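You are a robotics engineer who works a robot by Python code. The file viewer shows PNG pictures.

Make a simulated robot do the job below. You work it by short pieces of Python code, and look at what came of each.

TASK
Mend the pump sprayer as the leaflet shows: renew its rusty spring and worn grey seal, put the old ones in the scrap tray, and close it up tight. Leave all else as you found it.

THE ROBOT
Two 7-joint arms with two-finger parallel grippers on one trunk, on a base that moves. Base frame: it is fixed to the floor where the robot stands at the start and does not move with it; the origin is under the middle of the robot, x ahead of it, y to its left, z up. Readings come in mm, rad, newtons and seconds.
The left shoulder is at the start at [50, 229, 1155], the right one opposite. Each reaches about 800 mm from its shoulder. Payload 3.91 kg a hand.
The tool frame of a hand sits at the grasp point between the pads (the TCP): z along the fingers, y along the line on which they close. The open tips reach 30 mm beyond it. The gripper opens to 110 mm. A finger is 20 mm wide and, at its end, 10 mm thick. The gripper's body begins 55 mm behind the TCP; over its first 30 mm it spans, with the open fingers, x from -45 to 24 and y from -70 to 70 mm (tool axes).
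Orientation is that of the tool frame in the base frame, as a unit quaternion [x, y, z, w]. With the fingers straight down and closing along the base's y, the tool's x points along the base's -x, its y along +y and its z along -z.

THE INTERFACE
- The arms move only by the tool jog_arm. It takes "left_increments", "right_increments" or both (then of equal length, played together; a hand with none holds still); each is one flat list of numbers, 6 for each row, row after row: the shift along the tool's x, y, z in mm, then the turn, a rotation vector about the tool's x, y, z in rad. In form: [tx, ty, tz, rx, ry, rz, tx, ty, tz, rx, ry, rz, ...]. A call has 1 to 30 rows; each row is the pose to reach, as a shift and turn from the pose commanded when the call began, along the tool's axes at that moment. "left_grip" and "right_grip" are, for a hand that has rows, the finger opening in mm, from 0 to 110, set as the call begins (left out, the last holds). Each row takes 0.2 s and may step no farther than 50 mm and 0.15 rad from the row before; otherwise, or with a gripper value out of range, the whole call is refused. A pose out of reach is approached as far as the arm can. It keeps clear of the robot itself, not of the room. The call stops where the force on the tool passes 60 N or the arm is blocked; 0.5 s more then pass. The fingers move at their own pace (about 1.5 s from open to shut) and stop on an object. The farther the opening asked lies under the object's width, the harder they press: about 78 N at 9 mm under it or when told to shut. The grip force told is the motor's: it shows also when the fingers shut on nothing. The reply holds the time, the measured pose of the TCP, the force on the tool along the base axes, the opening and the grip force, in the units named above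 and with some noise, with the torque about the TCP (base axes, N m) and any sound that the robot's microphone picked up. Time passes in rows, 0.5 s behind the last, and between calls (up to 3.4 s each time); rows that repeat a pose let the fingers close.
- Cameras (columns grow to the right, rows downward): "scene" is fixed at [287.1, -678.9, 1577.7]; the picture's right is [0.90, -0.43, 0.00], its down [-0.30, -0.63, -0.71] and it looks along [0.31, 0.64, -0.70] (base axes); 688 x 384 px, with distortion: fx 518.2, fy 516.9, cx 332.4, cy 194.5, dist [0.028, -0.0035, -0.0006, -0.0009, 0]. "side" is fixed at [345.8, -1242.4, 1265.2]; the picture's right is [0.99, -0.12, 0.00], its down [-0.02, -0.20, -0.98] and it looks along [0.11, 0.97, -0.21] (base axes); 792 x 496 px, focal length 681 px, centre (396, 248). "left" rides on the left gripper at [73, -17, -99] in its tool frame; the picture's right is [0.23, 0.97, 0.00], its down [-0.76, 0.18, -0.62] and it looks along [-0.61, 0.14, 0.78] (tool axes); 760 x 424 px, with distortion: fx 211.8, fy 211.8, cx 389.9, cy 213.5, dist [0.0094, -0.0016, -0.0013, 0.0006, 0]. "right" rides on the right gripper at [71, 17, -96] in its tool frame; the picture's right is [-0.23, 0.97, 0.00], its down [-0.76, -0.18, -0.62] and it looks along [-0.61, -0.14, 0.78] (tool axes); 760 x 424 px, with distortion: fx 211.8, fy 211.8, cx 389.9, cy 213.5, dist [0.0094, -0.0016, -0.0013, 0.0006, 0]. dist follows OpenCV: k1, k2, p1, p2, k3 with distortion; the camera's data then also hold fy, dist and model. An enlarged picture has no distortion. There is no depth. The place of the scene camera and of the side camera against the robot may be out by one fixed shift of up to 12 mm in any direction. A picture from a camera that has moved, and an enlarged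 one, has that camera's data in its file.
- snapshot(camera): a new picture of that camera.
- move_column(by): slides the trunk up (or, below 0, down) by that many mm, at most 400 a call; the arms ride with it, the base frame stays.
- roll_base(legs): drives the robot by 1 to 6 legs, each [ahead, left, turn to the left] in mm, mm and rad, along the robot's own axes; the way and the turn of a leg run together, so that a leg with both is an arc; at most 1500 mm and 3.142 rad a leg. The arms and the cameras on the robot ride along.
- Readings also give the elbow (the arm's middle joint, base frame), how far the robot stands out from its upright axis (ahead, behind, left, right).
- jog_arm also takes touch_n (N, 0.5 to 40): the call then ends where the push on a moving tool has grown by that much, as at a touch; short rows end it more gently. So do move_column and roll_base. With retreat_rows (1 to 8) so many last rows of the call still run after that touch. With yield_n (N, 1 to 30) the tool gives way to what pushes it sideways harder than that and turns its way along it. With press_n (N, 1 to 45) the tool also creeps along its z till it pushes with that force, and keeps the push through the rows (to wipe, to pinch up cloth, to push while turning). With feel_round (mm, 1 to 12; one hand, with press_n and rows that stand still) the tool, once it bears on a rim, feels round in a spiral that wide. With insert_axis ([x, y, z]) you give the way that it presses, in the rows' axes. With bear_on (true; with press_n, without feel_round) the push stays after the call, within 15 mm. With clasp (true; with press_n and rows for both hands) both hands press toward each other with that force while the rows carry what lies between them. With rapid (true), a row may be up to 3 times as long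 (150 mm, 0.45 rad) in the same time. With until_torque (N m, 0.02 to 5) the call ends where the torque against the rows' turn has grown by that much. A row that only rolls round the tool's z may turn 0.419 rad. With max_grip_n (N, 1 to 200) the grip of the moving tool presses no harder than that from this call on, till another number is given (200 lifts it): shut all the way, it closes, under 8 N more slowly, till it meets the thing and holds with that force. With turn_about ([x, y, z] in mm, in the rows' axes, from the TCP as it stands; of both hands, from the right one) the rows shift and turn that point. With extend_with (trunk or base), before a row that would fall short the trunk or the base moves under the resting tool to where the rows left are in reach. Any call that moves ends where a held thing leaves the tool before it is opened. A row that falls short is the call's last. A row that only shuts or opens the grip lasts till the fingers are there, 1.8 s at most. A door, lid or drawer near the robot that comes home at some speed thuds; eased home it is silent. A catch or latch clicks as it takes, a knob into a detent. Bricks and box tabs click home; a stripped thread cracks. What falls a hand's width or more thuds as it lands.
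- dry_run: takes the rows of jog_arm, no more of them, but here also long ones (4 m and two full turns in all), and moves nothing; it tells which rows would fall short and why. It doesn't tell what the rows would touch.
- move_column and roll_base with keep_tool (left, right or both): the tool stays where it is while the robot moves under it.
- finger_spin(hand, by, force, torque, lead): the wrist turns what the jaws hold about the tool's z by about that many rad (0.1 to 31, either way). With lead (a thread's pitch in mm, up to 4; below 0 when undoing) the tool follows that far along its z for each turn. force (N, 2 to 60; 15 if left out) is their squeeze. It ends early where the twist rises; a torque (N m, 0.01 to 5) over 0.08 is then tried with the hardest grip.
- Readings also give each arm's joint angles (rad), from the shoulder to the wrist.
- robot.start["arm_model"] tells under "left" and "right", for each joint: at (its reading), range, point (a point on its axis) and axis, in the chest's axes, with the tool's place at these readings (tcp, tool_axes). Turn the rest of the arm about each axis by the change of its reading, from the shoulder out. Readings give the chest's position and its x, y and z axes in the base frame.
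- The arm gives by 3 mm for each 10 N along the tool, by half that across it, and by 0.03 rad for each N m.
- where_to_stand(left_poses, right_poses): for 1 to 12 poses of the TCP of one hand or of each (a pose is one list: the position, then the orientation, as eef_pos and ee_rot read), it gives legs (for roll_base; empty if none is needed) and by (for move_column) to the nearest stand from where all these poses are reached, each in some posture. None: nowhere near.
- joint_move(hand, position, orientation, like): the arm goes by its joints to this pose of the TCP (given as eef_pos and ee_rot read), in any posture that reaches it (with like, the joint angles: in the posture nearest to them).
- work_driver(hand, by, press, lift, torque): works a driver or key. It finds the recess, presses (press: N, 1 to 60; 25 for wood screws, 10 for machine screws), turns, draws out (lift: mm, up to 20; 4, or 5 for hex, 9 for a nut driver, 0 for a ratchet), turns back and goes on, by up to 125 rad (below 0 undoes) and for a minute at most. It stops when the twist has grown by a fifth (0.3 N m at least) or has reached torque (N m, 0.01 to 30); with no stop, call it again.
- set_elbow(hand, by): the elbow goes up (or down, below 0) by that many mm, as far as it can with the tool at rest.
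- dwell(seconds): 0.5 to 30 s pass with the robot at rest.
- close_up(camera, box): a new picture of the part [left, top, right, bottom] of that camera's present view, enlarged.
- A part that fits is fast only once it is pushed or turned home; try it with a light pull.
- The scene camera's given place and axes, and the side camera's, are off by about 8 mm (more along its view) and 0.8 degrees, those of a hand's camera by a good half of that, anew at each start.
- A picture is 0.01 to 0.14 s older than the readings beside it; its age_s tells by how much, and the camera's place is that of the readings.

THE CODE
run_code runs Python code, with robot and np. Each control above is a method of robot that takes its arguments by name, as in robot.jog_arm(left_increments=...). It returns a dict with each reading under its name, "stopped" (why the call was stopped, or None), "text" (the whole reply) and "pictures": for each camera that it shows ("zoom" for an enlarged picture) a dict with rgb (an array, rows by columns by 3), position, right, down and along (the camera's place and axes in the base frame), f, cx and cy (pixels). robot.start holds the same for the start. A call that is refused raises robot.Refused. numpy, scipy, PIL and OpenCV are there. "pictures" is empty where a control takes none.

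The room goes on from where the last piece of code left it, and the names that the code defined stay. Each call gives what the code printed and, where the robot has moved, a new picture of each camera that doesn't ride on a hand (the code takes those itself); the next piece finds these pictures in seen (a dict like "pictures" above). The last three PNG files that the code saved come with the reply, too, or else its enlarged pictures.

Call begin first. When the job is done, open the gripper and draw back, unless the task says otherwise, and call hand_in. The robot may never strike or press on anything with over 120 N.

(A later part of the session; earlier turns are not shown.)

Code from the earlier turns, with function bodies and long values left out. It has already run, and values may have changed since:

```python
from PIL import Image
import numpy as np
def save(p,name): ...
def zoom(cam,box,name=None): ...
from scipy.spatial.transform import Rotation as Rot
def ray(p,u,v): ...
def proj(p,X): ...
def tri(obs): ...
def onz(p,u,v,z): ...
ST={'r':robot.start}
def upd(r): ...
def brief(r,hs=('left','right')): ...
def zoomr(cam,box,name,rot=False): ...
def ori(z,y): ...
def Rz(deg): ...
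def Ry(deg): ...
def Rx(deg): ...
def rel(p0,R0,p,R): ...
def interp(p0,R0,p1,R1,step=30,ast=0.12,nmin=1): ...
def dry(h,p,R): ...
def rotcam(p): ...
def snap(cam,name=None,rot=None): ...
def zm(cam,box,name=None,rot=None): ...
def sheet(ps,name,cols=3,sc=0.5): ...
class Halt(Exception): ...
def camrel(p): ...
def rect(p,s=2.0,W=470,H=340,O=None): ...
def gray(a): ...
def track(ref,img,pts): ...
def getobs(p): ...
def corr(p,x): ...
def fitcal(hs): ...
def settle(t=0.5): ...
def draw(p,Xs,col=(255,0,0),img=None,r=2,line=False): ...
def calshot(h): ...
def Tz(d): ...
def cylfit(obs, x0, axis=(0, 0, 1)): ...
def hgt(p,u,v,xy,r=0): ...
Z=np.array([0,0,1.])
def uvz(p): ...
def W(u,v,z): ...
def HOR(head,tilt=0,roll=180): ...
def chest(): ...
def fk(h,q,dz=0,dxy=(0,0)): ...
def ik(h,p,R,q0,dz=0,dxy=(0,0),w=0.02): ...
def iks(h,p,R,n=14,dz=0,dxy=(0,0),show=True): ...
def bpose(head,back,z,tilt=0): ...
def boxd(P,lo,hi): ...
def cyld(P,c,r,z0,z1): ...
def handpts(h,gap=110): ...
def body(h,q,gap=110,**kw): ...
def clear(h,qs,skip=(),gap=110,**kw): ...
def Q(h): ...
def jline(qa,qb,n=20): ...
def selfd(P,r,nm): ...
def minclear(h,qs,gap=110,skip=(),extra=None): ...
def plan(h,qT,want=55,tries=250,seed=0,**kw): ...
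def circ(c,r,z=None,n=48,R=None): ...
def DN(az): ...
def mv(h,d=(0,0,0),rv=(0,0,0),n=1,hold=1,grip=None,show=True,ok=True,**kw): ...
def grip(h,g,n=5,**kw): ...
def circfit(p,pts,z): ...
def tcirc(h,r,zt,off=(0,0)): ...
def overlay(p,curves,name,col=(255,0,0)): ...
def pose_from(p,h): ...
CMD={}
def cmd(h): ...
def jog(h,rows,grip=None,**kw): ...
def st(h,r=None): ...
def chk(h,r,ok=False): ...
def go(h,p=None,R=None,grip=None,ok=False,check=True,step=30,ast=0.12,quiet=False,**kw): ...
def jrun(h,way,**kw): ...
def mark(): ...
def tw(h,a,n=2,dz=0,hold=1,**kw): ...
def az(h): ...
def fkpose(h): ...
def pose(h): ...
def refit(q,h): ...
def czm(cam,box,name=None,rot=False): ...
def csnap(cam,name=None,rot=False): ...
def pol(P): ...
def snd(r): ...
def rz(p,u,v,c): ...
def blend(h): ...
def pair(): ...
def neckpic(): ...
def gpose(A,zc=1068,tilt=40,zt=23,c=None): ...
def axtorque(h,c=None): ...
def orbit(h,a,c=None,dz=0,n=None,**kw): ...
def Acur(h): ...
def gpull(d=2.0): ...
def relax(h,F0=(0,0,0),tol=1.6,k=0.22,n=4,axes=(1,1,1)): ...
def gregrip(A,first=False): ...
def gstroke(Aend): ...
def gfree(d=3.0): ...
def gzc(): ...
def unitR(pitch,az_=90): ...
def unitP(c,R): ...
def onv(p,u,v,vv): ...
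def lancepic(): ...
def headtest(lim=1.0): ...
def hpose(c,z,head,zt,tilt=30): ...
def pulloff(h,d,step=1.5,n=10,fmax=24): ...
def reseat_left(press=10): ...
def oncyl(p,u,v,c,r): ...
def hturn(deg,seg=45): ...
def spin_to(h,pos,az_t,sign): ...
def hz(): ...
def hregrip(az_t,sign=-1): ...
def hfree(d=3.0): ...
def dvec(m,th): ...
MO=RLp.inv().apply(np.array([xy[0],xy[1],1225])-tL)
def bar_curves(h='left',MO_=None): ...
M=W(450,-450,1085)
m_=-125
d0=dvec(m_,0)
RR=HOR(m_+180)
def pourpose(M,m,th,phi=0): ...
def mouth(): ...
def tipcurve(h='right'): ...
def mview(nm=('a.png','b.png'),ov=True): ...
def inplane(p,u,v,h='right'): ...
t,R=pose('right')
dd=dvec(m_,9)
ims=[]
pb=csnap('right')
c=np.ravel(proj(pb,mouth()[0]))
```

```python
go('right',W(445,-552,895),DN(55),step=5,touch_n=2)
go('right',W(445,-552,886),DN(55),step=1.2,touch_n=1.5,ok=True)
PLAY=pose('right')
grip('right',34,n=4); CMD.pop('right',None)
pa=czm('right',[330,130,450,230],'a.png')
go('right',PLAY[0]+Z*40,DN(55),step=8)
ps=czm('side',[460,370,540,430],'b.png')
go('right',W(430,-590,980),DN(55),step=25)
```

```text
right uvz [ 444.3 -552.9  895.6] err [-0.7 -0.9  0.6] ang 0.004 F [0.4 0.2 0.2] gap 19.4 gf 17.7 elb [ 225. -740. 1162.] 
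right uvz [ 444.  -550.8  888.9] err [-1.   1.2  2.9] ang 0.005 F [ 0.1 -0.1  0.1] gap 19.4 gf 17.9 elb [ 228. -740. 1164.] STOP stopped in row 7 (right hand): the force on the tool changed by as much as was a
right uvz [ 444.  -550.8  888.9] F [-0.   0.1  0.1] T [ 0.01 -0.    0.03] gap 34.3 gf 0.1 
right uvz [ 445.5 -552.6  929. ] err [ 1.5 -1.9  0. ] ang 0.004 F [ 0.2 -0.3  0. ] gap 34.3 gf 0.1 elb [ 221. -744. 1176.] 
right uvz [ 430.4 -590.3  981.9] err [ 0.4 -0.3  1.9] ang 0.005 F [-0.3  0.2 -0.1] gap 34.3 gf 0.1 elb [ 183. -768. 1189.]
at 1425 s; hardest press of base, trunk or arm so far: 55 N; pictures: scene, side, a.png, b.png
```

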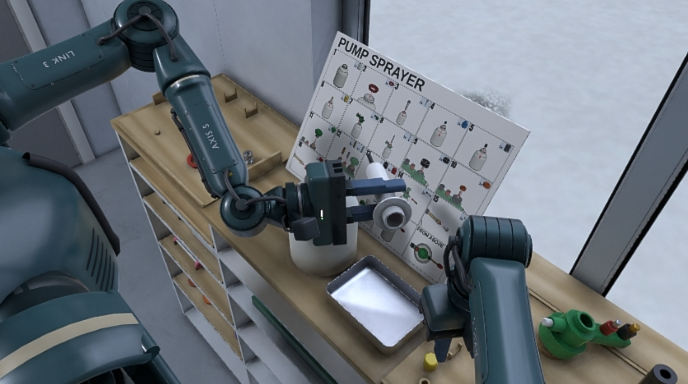

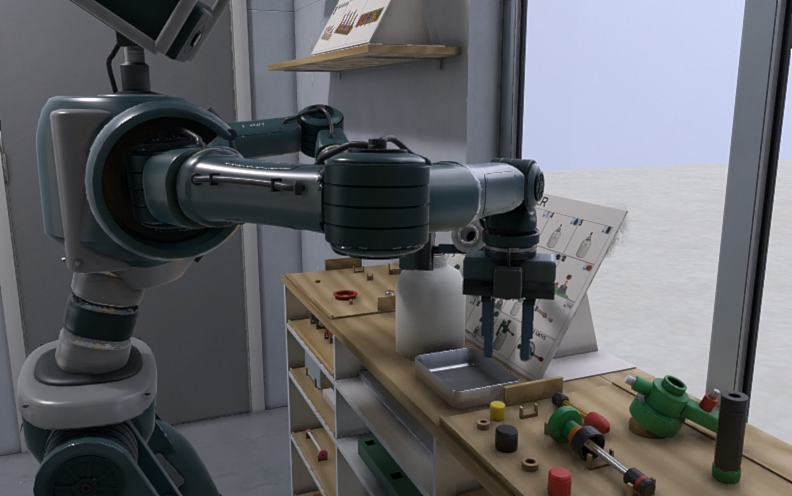

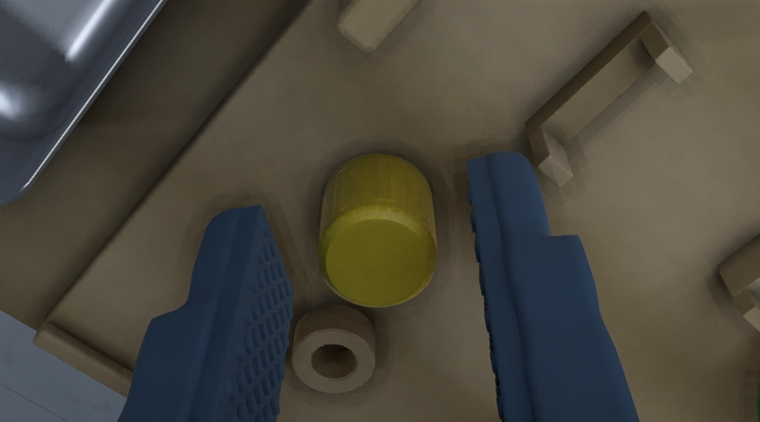

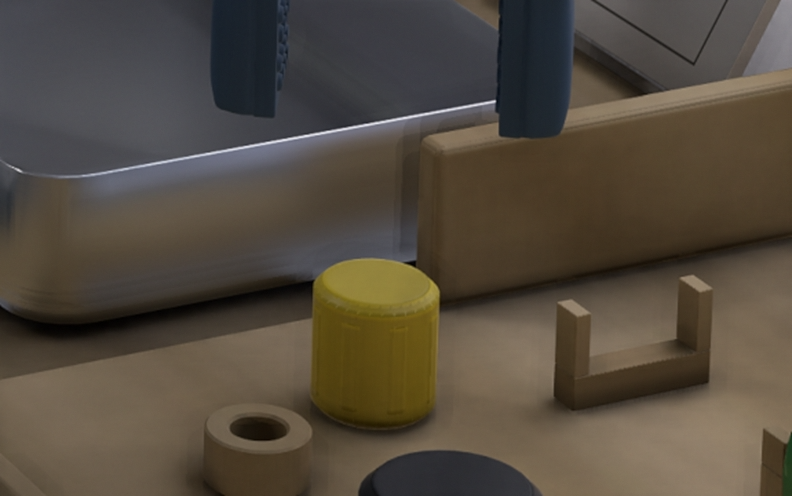

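```python
go('right',W(400,-590,1040),HOR(55,45),grip=0,step=25,ast=0.1)
go('right',M+d0*90,RR,step=25,ast=0.1)
go('left',*pourpose(M,m_,4),step=10,ast=0.05)
go('right',mouth()[0]+d0*(30+13.5)-Z*1,RR,step=8,touch_n=3)
t,R=pose('right'); print(R.inv().apply(mouth()[0]-t).round(1))
ims=[czm('left',[340,30,500,160])['rgb']]
for th in (-12,-24):
    go('left',*pourpose(M,m_,th),step=5,ast=0.04); st('right')
    ims.append(czm('left',[340,30,500,160])['rgb'])
Image.fromarray(np.vstack([np.hstack([ims[0],ims[1]]),np.hstack([ims[2],czm('right',[320,110,460,210])['rgb']])])).save('a.png')
t,R=pose('right'); print(R.inv().apply(mouth()[0]-t).round(1))
```

```text
right uvz [ 400.2 -588.7 1039.5] err [ 0.2  1.3 -0.5] ang 0.005 F [ 0.1  0.4 -0. ] gap 0.2 gf 34.0 elb [  39. -796. 1181.] 
right uvz [ 399.8 -525.  1086.1] err [ 1.4 -1.2  1.1] ang 0.005 F [ 0.4  0.2 -0.3] gap 0.2 gf 33.6 elb [  22. -797. 1162.] 
left uvz [ 477.6 -403.8 1080.4] err [-0.2 -0.5 -0.2] ang 0.007 F [-0.2 -0.  -0.7] gap 26.5 gf 45.5 elb [ 355.  -37. 1232.] 
right uvz [ 423.8 -486.7 1084.1] err [-1.1 -0.6 -0.1] ang 0.008 F [-0.1 -0.1 -0.4] gap 0.2 gf 32.5 elb [  69. -797. 1168.] 
[ 1.3  0.5 44.6]
left uvz [ 478.9 -402.8 1094.4] err [ 1.5  1.2 -1.2] ang 0.004 F [ 0.5  0.1 -0.6] gap 26.5 gf 45.1 elb [ 347.  -51. 1269.] 
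right uvz [ 423.8 -486.7 1084.1] F [0.5 0.  0.1] T [ 0.03 -0.02  0.01] gap 0.2 gf 33.1 
left uvz [ 475.8 -406.3 1106. ] err [ 0.5  0.5 -0.5] ang 0.006 F [-0.1  0.2 -0.2] gap 26.5 gf 45.1 elb [ 336.  -64. 1295.] 
right uvz [ 423.8 -486.7 1084.1] F [ 0.  -0.1  0. ] T [0.02 0.02 0.  ] gap 0.2 gf 33.2 
[ 0.8  0.5 45.7]
at 1439 s; hardest press of base, trunk or arm so far: 55 N; pictures: scene, side, a.png
```

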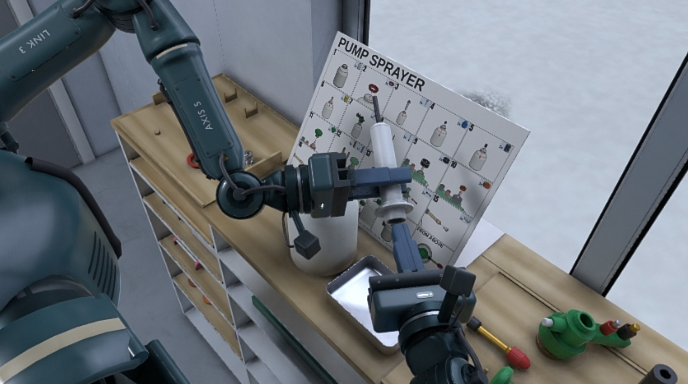

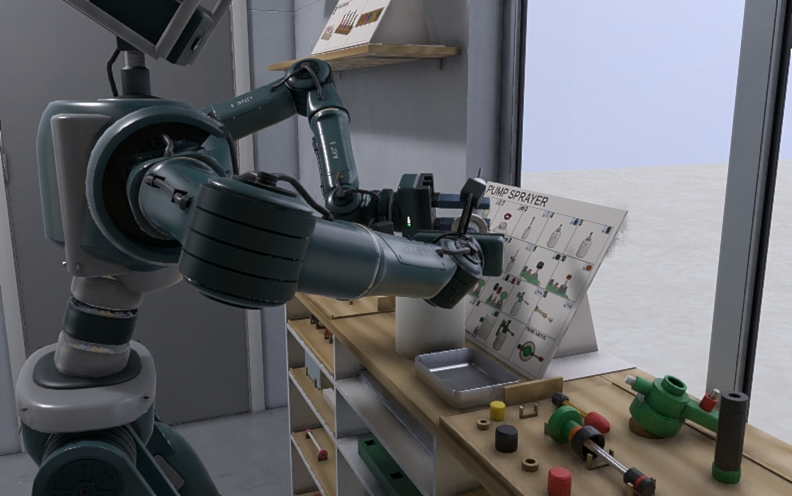

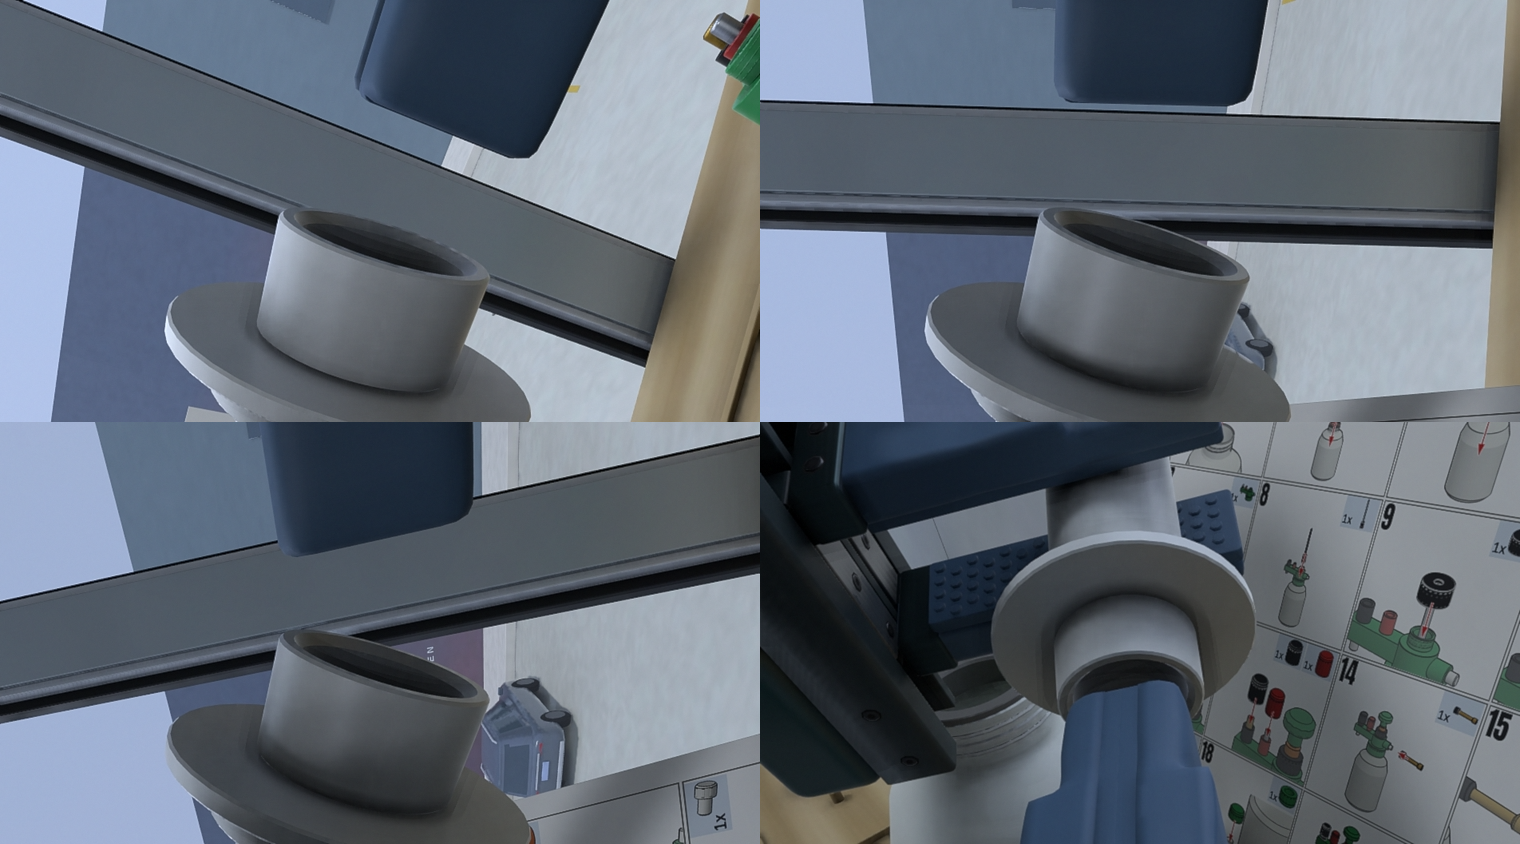

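```python
mv('right',-Z*3-d0*1,n=1)
ims=[]
for th in (-29,-34,-39):
    go('left',*pourpose(M,m_,th),step=5,ast=0.04); st('right'); 
    pp=czm('left',[340,30,500,160]); ims.append(pp['rgb'])
    reg=pp['rgb'][170:215,370:450].reshape(-1,3).astype(float); brown=((reg[:,0]>reg[:,2]*1.35)&(reg[:,0]>25)).mean(); print(th,brown)
    if brown>0.2: break
while len(ims)<3: ims.append(ims[-1])
Image.fromarray(np.vstack([np.hstack([ims[0],ims[1]]),np.hstack([ims[2],czm('right',[320,110,460,210])['rgb']])])).save('a.png')
t,R=pose('right'); print(R.inv().apply(mouth()[0]-t).round(1),Q('left'))
```

```text
right uvz [ 425.5 -485.4 1082.1] F [-0.2  0.2  0.3] T [ 0.02 -0.02 -0.01] gap 0.2 gf 33.6 
left uvz [ 473.6 -407.1 1111.7] err [-0.6  1.4  0.9] ang 0.005 F [-0.1 -0.  -0.5] gap 26.5 gf 45.5 elb [ 329.  -70. 1305.] 
right uvz [ 425.6 -485.3 1082.1] F [ 0.1 -0.3  0.6] T [ 0.01 -0.01 -0.03] gap 0.2 gf 33.2 
-29 0.0
left uvz [ 472.1 -408.6 1114. ] err [-0.7  1.9 -0.8] ang 0.004 F [ 0.3 -0.4 -0.4] gap 26.5 gf 45.1 elb [ 316.  -86. 1326.] 
right uvz [ 425.5 -485.3 1082.1] F [0.1 0.2 0.3] T [0.01 0.02 0.01] gap 0.2 gf 33.5 
-34 0.0
left uvz [ 471.  -413.  1118.2] err [-0.2 -0.2 -0.5] ang 0.004 F [ 0.4 -0.2 -0.4] gap 26.5 gf 45.4 elb [ 310.  -96. 1334.] 
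right uvz [ 425.5 -485.4 1082.1] F [-0.4  0.4  0.2] T [-0.01  0.01  0.  ] gap 0.2 gf 33.3 
-39 0.0
[ 2.5 -0.4 42.8] [ 2.159 -0.159 -2.253  1.904  0.072 -1.204 -2.909]
at 1444 s; hardest press of base, trunk or arm so far: 55 N; pictures: scene, side, a.png
```

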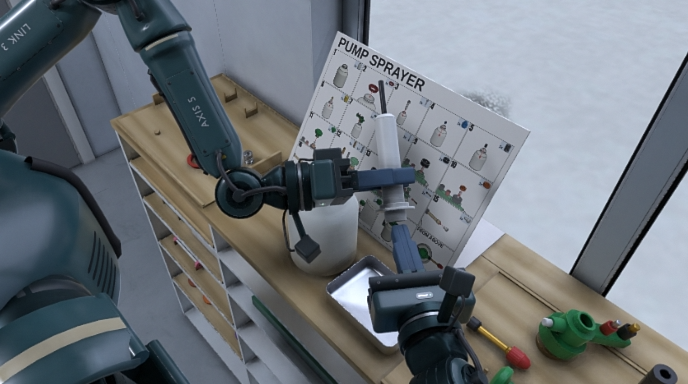

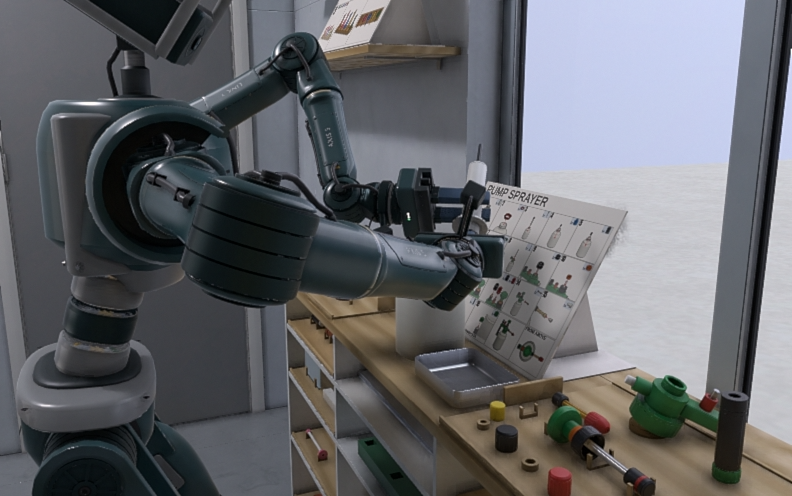

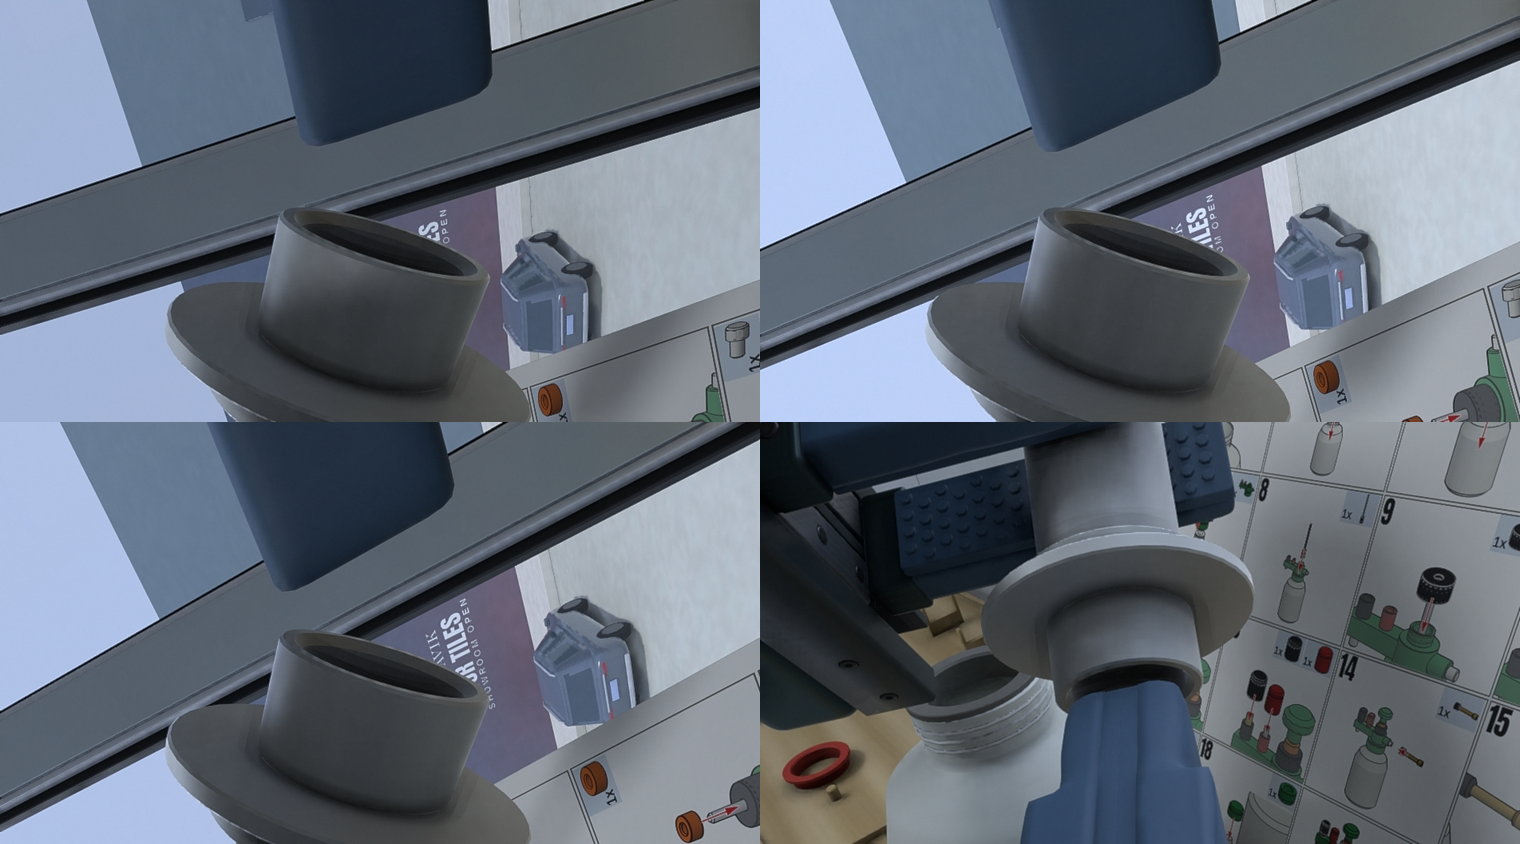

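```python
def stoppose(pitch,D,dx=-1):
    R=HOR(m_+180,pitch); return mouth()[0]-R.apply([-dx,0,30+D]),R
go('right',*stoppose(-12,13.5,-1.5),step=5,ast=0.04,touch_n=3)
go('right',*stoppose(-28,13.5,-1),step=5,ast=0.04,touch_n=3); print(Q('right'))
ims=[]
def poured():
    pp=czm('left',[340,30,500,160]); ims.append(pp['rgb'])
    reg=pp['rgb'][190:225,380:450].reshape(-1,3).astype(float); return ((reg[:,0]>reg[:,2]*1.35)&(reg[:,0]>20)).mean()
for th in (-45,-51,-57):
    go('left',*pourpose(M,m_,th),step=5,ast=0.04); st('right'); br=poured(); print(th,br,Q('left'))
    if br>0.2: break
while len(ims)<3: ims.append(ims[-1])
Image.fromarray(np.vstack([np.hstack([ims[0],ims[1]]),np.hstack([ims[2],czm('right',[320,110,460,210])['rgb']])])).save('a.png')
t,R=pose('right'); print(R.inv().apply(mouth()[0]-t).round(1))
```

```text
right uvz [ 425.3 -485.2 1073.6] err [-0.1 -0.6 -0.3] ang 0.004 F [ 0.2 -0.1  0. ] gap 0.2 gf 33.1 elb [ 101. -793. 1170.] 
right uvz [ 427.4 -480.1 1063.1] err [-0.5  0.9 -0. ] ang 0.002 F [-0.4  0.5  0.3] gap 0.2 gf 32.8 elb [ 147. -777. 1149.] 
[ 1.417  1.288 -2.101  1.97   1.063  1.096 -2.995]
left uvz [ 468.5 -415.7 1122.7] err [-0.5  0.2 -0.3] ang 0.003 F [-0.5  0.  -1. ] gap 26.5 gf 45.8 elb [ 298. -106. 1341.] 
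right uvz [ 427.4 -480.1 1063.1] F [ 0.1 -0.   0. ] T [-0.01  0.04  0.02] gap 0.2 gf 33.1 
-45 0.0 [ 2.211 -0.187 -2.262  1.906  0.108 -1.199 -2.976]
left uvz [ 467.6 -419.4 1127.5] err [ 0.9 -0.1  0.7] ang 0.005 F [-0.5  0.5 -0.7] gap 26.5 gf 45.5 elb [ 289. -117. 1358.] 
right uvz [ 427.4 -480.1 1063.2] F [0.4 0.2 0.2] T [-0.03 -0.03  0.  ] gap 0.2 gf 33.2 
-51 0.0 [ 2.269 -0.241 -2.295  1.906  0.138 -1.192 -3.012]
left uvz [ 463.8 -423.2 1131.8] err [-0.3 -0.2  1.5] ang 0.003 F [ 0.2  0.5 -0.7] gap 26.5 gf 45.3 elb [ 264. -139. 1372.] 
right uvz [ 427.4 -480.1 1063.1] F [ 0.1  0.2 -0.2] T [-0.01  0.    0.02] gap 0.2 gf 33.7 
-57 0.0 [ 2.36  -0.314 -2.337  1.904  0.182 -1.171 -3.009]
[ 3.   1.4 44. ]
at 1454 s; hardest press of base, trunk or arm so far: 55 N; pictures: scene, side, a.png
```

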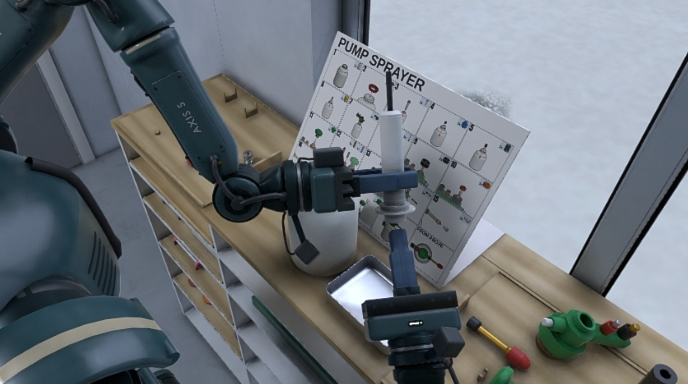

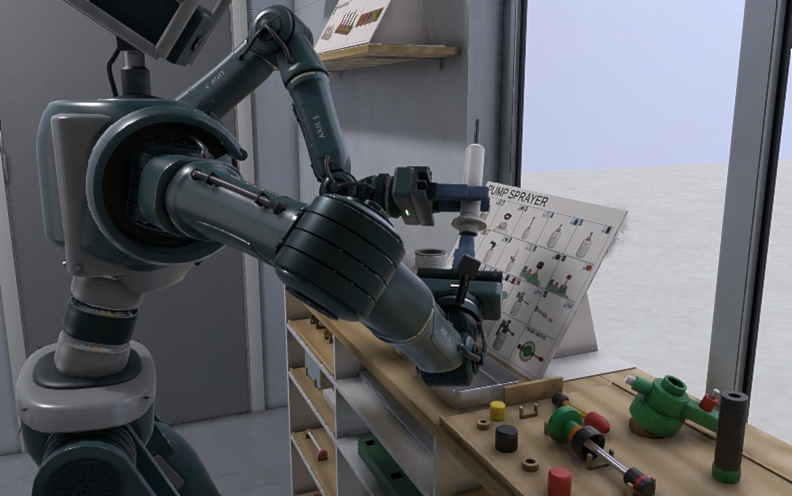

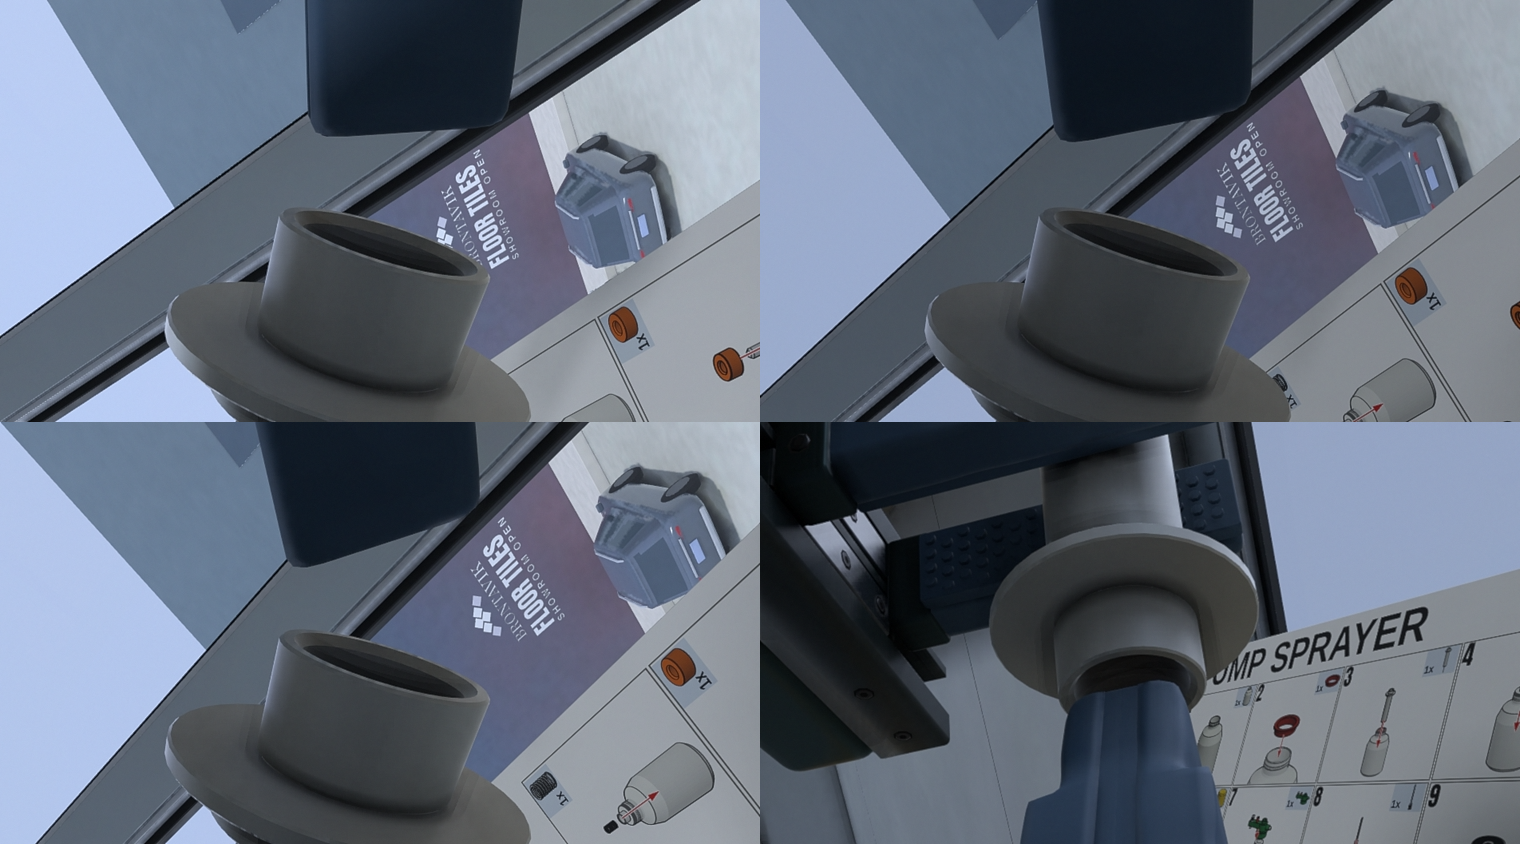

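```python
go('left',*pourpose(M,m_,-30),step=5,ast=0.05)
go('right',*stoppose(0,14,-1),step=5,ast=0.05,touch_n=3)
go('left',*pourpose(M,m_,5),step=5,ast=0.05); poured()
mo,dv=mouth()
def camoff(h):
    t,R=pose(h); p=csnap(h); return R.inv().apply(np.asarray(p['position'])-t)
CO=camoff('right'); print(CO)
go('right',M+d0*80,RR,step=15)
go('left',*pourpose(M,m_,25),step=5,ast=0.05); mo,dv=mouth()
go('right',mo+dv*190-RR.apply(CO),RR,step=15)
pb=csnap('right'); c=np.ravel(proj(pb,mouth()[0]-dv*60)); print(c)
b=czm('right',[int(c[0]-36),int(c[1]-20),int(c[0]+36),int(c[1]+20)],'b.png')
im=b['rgb'].astype(float); Image.fromarray(np.clip(255*(im/110)**0.7,0,255).astype('uint8')).save('a.png')
```

```text
left uvz [ 473.7 -409.1 1111.8] err [-0.2 -0.2  0.2] ang 0.004 F [ 0.2 -0.3 -0.3] gap 26.5 gf 45.6 elb [ 310.  -96. 1333.] 
right uvz [ 425.2 -488.1 1084.1] err [ 0.7 -1.7 -0.2] ang 0.004 F [-0.1  0.2  0.2] gap 0.2 gf 33.2 elb [  73. -797. 1169.] 
left uvz [ 479.  -402.9 1079. ] err [ 1.2  0.5 -0.6] ang 0.003 F [-0.   0.2 -0.4] gap 26.5 gf 45.5 elb [ 346.  -57. 1264.] 
[  78.85389407   20.22763013 -108.66363938]
right uvz [ 403.  -515.5 1085.6] err [-1.1 -0.   0.6] ang 0.005 F [ 0.  -0.1 -0.1] gap 0.2 gf 33.4 elb [  33. -795. 1164.] 
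left uvz [ 475.1 -408.3 1060.6] err [ 0.3 -0.7 -0.8] ang 0.005 F [-0.3 -0.2 -0.7] gap 26.5 gf 45.1 elb [ 356.  -48. 1216.] 
right uvz [ 398.4 -489.6 1085.8] err [0.9 2.  0.6] ang 0.003 F [ 0.1  0.1 -0. ] gap 0.2 gf 33.3 elb [  43. -797. 1166.] 
[412.3086532  161.30300618]
at 1468 s; hardest press of base, trunk or arm so far: 55 N; pictures: scene, side, b.png, a.png
```

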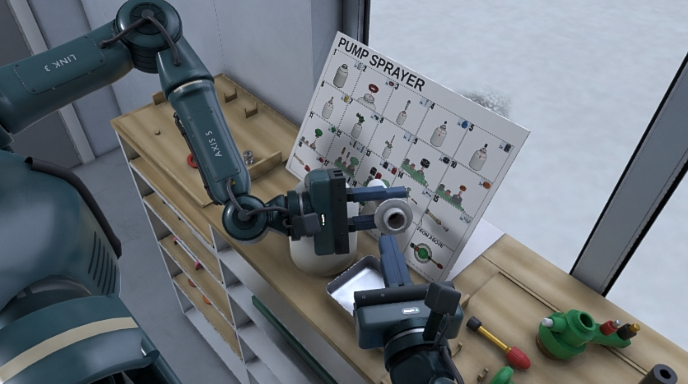

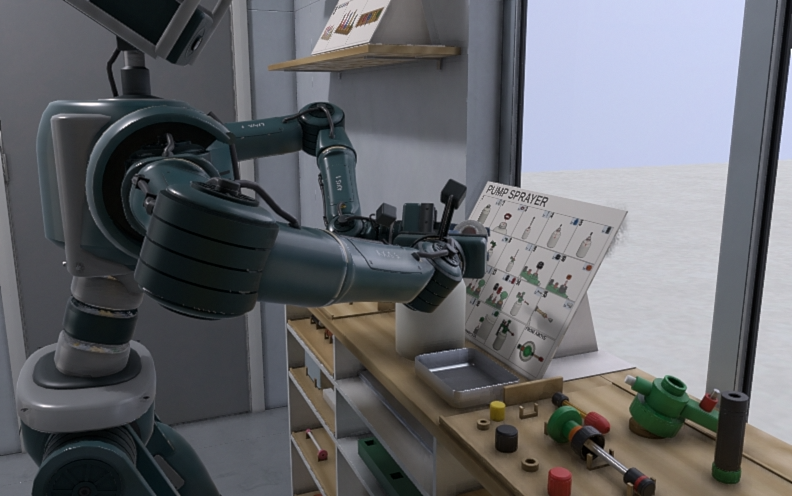

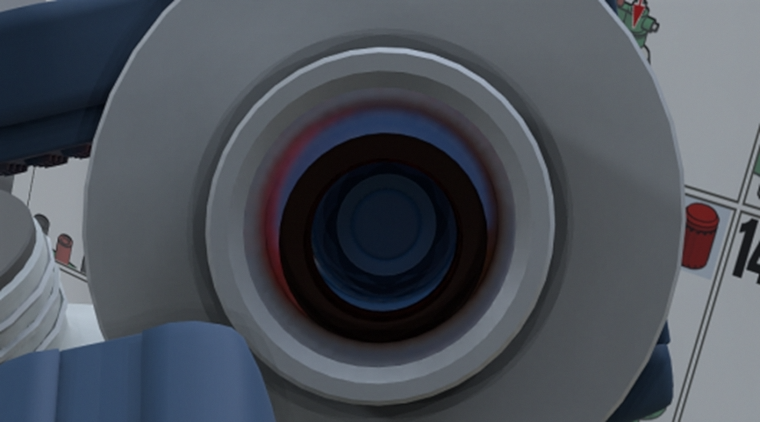

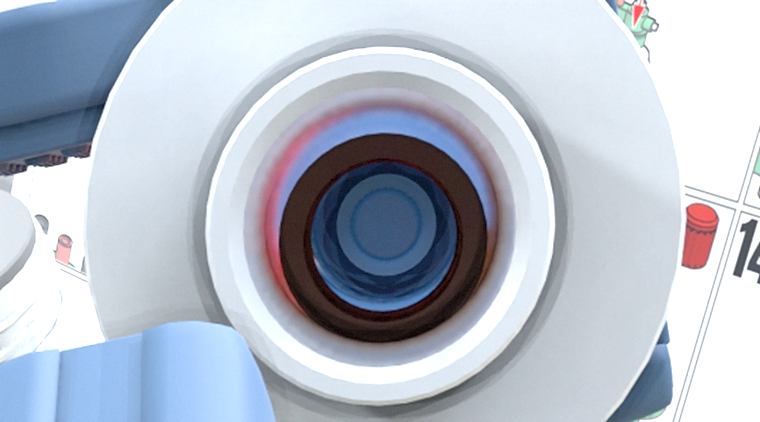

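```python
b1=b
go('right',pose('right')[0]+Z*22,RR,step=15)
pb=csnap('right'); c=np.ravel(proj(pb,mouth()[0]-dv*20)); print(c)
b2=czm('right',[int(c[0]-36),int(c[1]-20),int(c[0]+36),int(c[1]+20)])
def bright(p,name,k=110): Image.fromarray(np.clip(255*(p['rgb'].astype(float)/k)**0.7,0,255).astype('uint8')).save(name)
bright(b2,'a.png')
go('right',pose('right')[0]+Z*25,RR,step=15)
pb=csnap('right'); c=np.ravel(proj(pb,mouth()[0]-dv*20)); print(c)
b3=czm('right',[int(c[0]-36),int(c[1]-20),int(c[0]+36),int(c[1]+20)]); bright(b3,'b.png')
for q in (b1,b2,b3): 
    t,R=pose('left'); print(R.inv().apply(np.asarray(q['position'])-mouth()[0]).round(1),q['f'])
```

```text
right uvz [ 399.9 -487.6 1106.2] err [ 1.5  2.  -1.6] ang 0.004 F [ 0.1  0.1 -0.4] gap 0.2 gf 32.6 elb [  41. -798. 1165.] 
[415.93295817 181.2920011 ]
right uvz [ 398.8 -489.7 1131.9] err [-1.1 -2.1  0.7] ang 0.006 F [-0.1  0.2 -0.2] gap 0.2 gf 33.4 elb [  34. -797. 1171.] 
[418.96774451 199.82717361]
[188.3  -1.3  -0.4] 2238.4
[194.7 -20.6  -0.2] 2233.9
[ 2.074e+02 -4.410e+01  2.000e-01] 2229.3
at 1471 s; hardest press of base, trunk or arm so far: 55 N; pictures: scene, side, a.png, b.png
```

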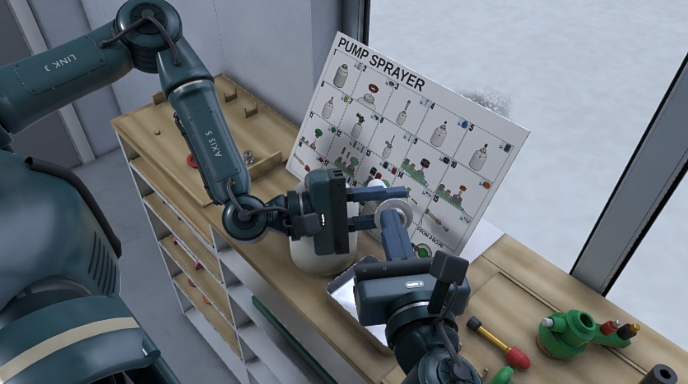

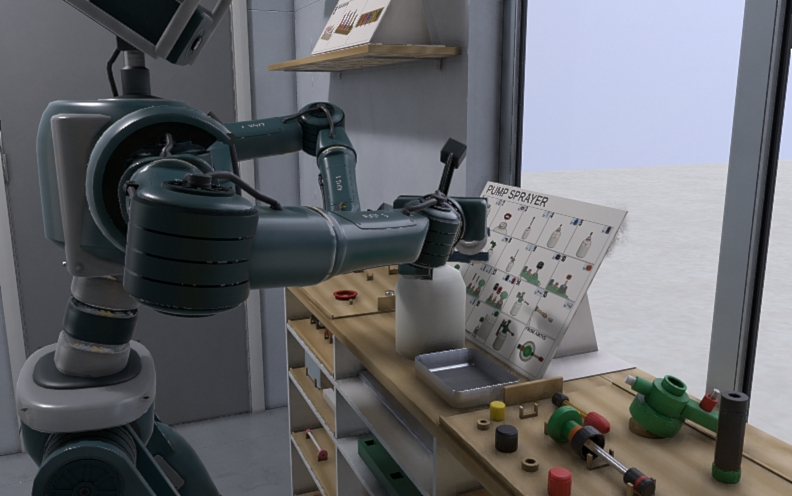

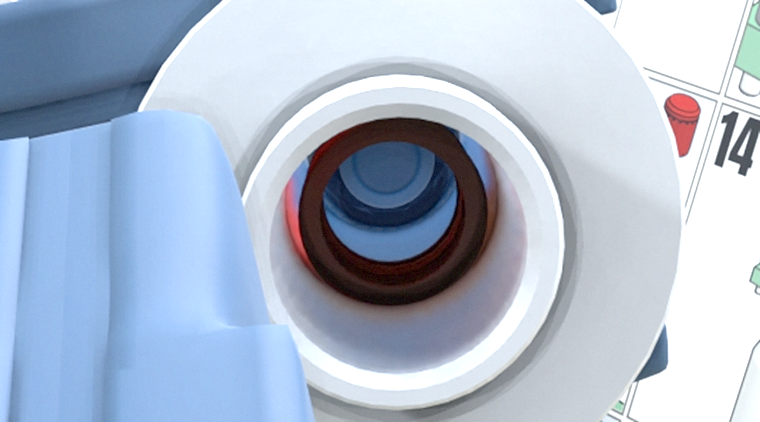

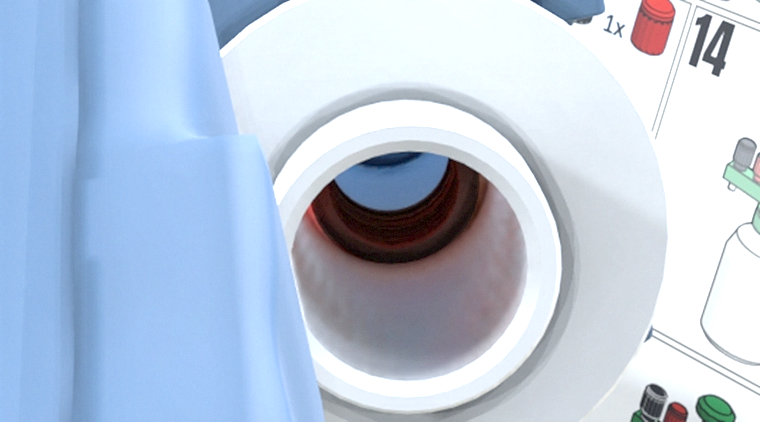

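```python
def pourpose(M,m,th,phi=0):
    x=dvec(m,th); z=dvec(m+90,0); y=np.cross(z,x)
    R=Rot.from_matrix(np.column_stack([x,y,z]))*Rot.from_rotvec([np.radians(phi),0,0])
    return np.asarray(M)-R.apply(MO),R
qs=np.array([2.36,-0.314,-2.337,1.904,0.182,-1.171,-2.99])
for dz in (0,-80):
  for m in (-125,-140):
    for phi in (0,20,40):
        out=[]
        for th in (-65,-75,-88):
            q,e,a=ik('left',*pourpose(M,m,th,phi),qs,dz=dz); out.append((th,round(e,1),q[[1,2,6]].round(2).tolist(),min(list(v[0] for v in clear('left',q,gap=30,dz=dz).values())+[99])))
        print(dz,m,phi,out)
print(ST['r']['chest position'],ST['r']['trunk travel left (down, up)'])
```

```text
0 -125 0 [(-65, np.float64(1.9), [-0.4, -2.38, -3.0], 65), (-75, np.float64(12.7), [-0.4, -2.42, -3.0], 76), (-88, np.float64(25.7), [-0.4, -2.47, -3.0], 99)]
0 -125 20 [(-65, np.float64(0.0), [-0.3, -2.5, -2.87], 43), (-75, np.float64(0.0), [-0.33, -2.51, -2.97], 48), (-88, np.float64(3.9), [-0.4, -2.54, -3.0], 69)]
0 -125 40 [(-65, np.float64(0.0), [-0.18, -2.57, -2.72], 8), (-75, np.float64(0.0), [-0.19, -2.57, -2.79], 32), (-88, np.float64(0.0), [-0.23, -2.57, -2.87], 45)]
0 -140 0 [(-65, np.float64(0.0), [-0.25, -2.43, -2.94], 61), (-75, np.float64(0.0), [-0.34, -2.47, -3.0], 64), (-88, np.float64(8.9), [-0.4, -2.52, -3.0], 77)]
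0 -140 20 [(-65, np.float64(0.0), [-0.21, -2.57, -2.65], 33), (-75, np.float64(0.0), [-0.23, -2.57, -2.77], 47), (-88, np.float64(0.0), [-0.27, -2.57, -2.92], 54)]
0 -140 40 [(-65, np.float64(0.0), [-0.14, -2.57, -2.43], 8), (-75, np.float64(0.0), [-0.14, -2.57, -2.5], 28), (-88, np.float64(0.0), [-0.16, -2.57, -2.59], 21)]
-80 -125 0 [(-65, np.float64(0.0), [-0.34, -2.33, -3.0], 64), (-75, np.float64(4.6), [-0.4, -2.38, -3.0], 71), (-88, np.float64(16.0), [-0.4, -2.42, -3.0], 99)]
-80 -125 20 [(-65, np.float64(0.0), [-0.16, -2.38, -2.89], 43), (-75, np.float64(0.0), [-0.19, -2.39, -2.99], 48), (-88, np.float64(0.0), [-0.3, -2.45, -3.0], 64)]
-80 -125 40 [(-65, np.float64(0.0), [-0.19, -2.57, -2.55], 8), (-75, np.float64(0.0), [-0.2, -2.57, -2.6], 32), (-88, np.float64(0.0), [-0.23, -2.57, -2.64], 45)]
-80 -140 0 [(-65, np.float64(0.0), [-0.13, -2.32, -2.99], 61), (-75, np.float64(0.0), [-0.23, -2.38, -3.0], 64), (-88, np.float64(0.0), [-0.37, -2.45, -3.0], 69)]
-80 -140 20 [(-65, np.float64(0.0), [-0.14, -2.49, -2.54], 33), (-75, np.float64(0.0), [-0.17, -2.51, -2.63], 47), (-88, np.float64(0.0), [-0.21, -2.52, -2.75], 54)]
-80 -140 40 [(-65, np.float64(0.0), [-0.14, -2.57, -2.29], 8), (-75, np.float64(0.0), [-0.14, -2.57, -2.34], 28), (-88, np.float64(0.0), [-0.16, -2.57, -2.39], 21)]
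[73.5, -246.8, 1175.1] [-395.0, 108.0]
at 1471 s; hardest press of base, trunk or arm so far: 55 N; pictures: none, as the robot has not moved
```

```python
go('right',M+d0*85,RR,step=15)
go('left',*pourpose(M,m_,4),step=10,ast=0.05)
go('right',*stoppose(0,14,-1.5),step=8,touch_n=3)
ims=[]
go('left',*pourpose(M,m_,-35),step=5,ast=0.06); print(poured())
go('right',*stoppose(-28,14,-1),step=5,ast=0.05,touch_n=3)
go('left',*pourpose(M,m_,-57,10),step=5,ast=0.05); print(poured())
for k in range(3):
    settle(4); br=poured(); print(br)
    if br>0.2: break
Image.fromarray(np.vstack([np.hstack([ims[0],ims[1]]),np.hstack([ims[-1],czm('right',[320,110,460,210])['rgb']])])).save('a.png')
t,R=pose('right'); print(R.inv().apply(mouth()[0]-t).round(1),Q('left'))
```

```text
right uvz [ 400.9 -520.4 1085.4] err [-0.4 -0.8  0.4] ang 0.005 F [ 0.3 -0.3 -0.3] gap 0.2 gf 33.3 elb [  29. -794. 1169.] 
left uvz [ 476.3 -403.  1079. ] err [-1.6  0.3 -1.6] ang 0.002 F [ 0.2 -0.1 -0.8] gap 26.5 gf 45.1 elb [ 346.  -58. 1262.] 
right uvz [ 421.9 -485.6 1082.6] err [-1.4  0.1  0.6] ang 0.006 F [-0.2  0.1 -0. ] gap 0.2 gf 33.6 elb [  70. -795. 1169.] 
left uvz [ 471.7 -411.2 1114.9] err [-0.8 -0.3 -0.8] ang 0.006 F [ 0.1  0.1 -0.4] gap 26.5 gf 45.5 elb [ 303. -103. 1342.] 
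0.0
right uvz [ 427.4 -482.6 1063.3] err [ 0.3 -0.8  0.4] ang 0.006 F [ 0.2  0.  -0.3] gap 0.2 gf 32.8 elb [ 148. -778. 1145.] 
left uvz [ 464.1 -422.3 1129.9] err [-0.4  0.4  0. ] ang 0.003 F [-0.1 -0.2 -0.7] gap 26.5 gf 45.5 elb [ 279. -126. 1362.] 
0.0
0.0
0.0
0.0
[-0.1 -0.8 45.3] [ 2.29  -0.281 -2.416  1.901 -0.099 -1.218 -2.906]
at 1500 s; hardest press of base, trunk or arm so far: 55 N; pictures: scene, side, a.png
```

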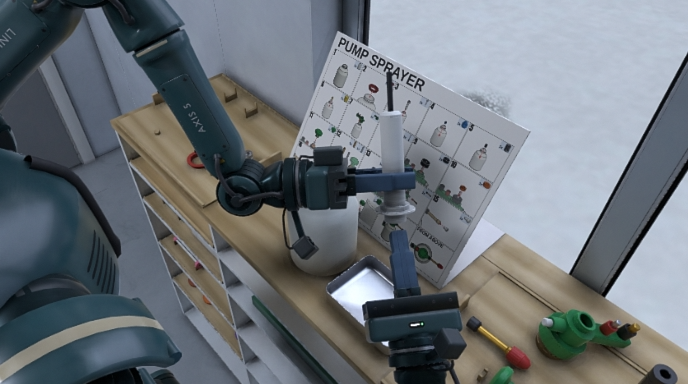

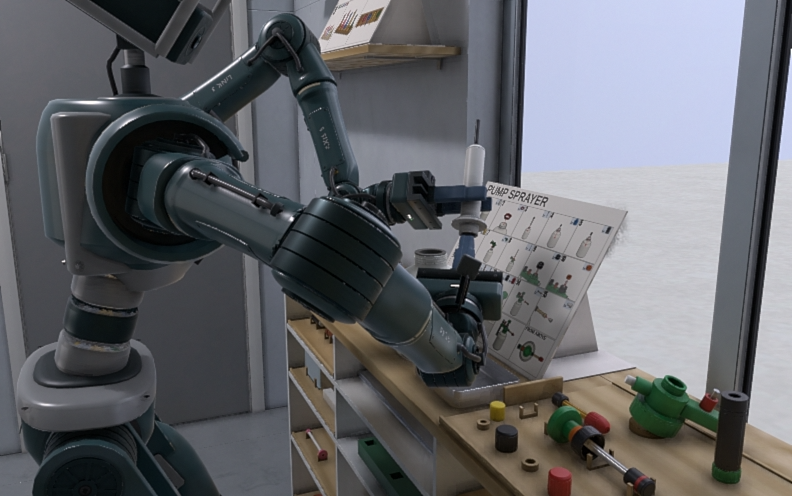

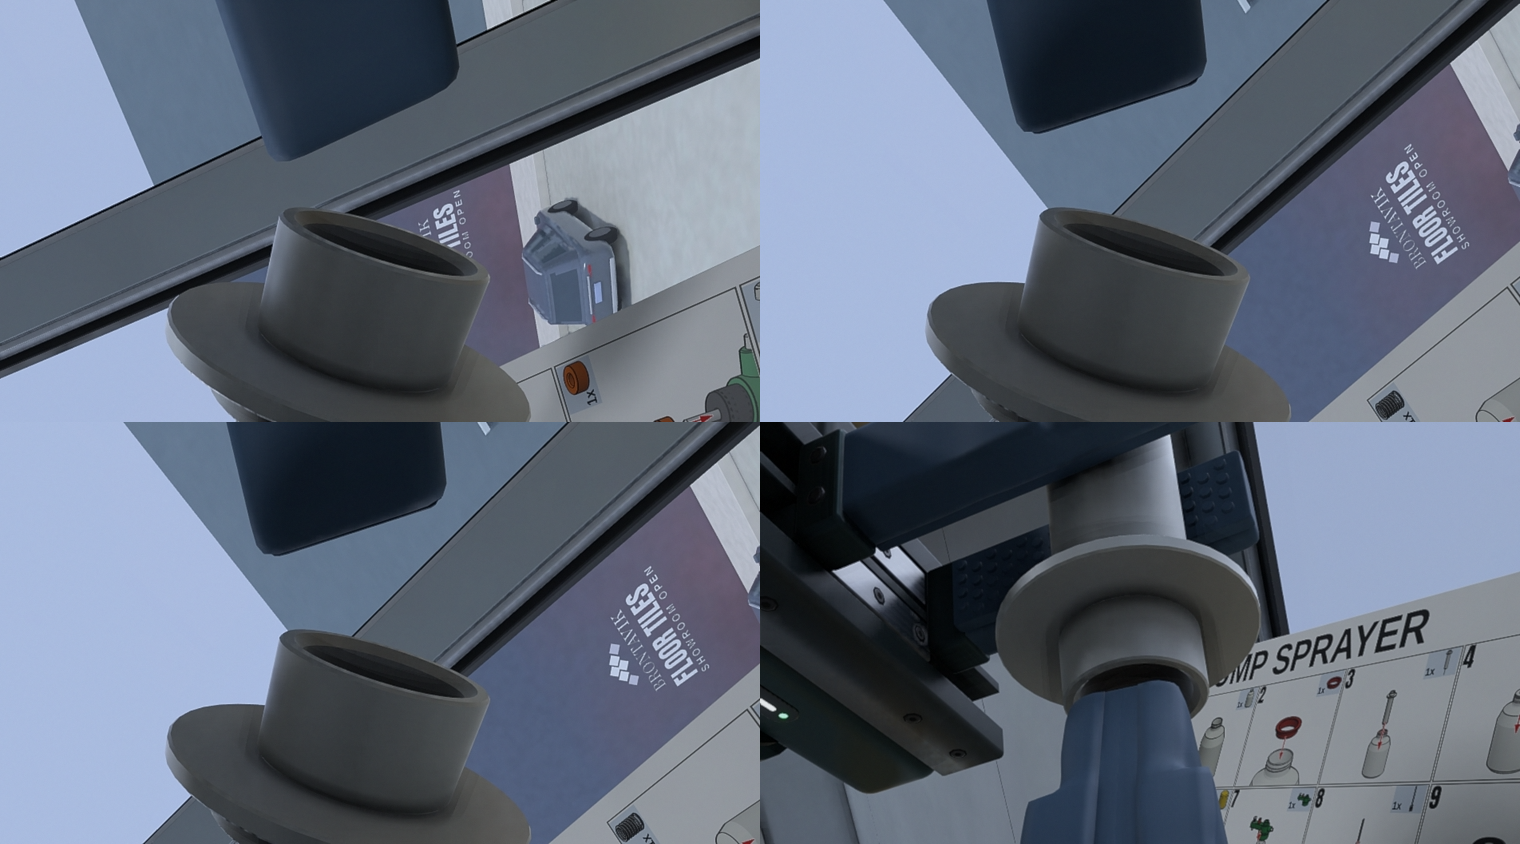

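```python
pb=csnap('right'); c=np.ravel(proj(pb,mouth()[0])); print(c)
b2=czm('right',[int(c[0]-30),int(c[1]-20),int(c[0]+30),int(c[1]+14)]); bright(b2,'a.png',70)
a2=czm('left',[385,70,455,109]); bright(a2,'b.png',90)
s2=czm('side',[450,205,498,245]); bright(s2,'c.png',120)
```

```text
[387.97205408 173.7734026 ]
at 1500 s; hardest press of base, trunk or arm so far: 55 N; pictures: a.png, b.png, c.png
```

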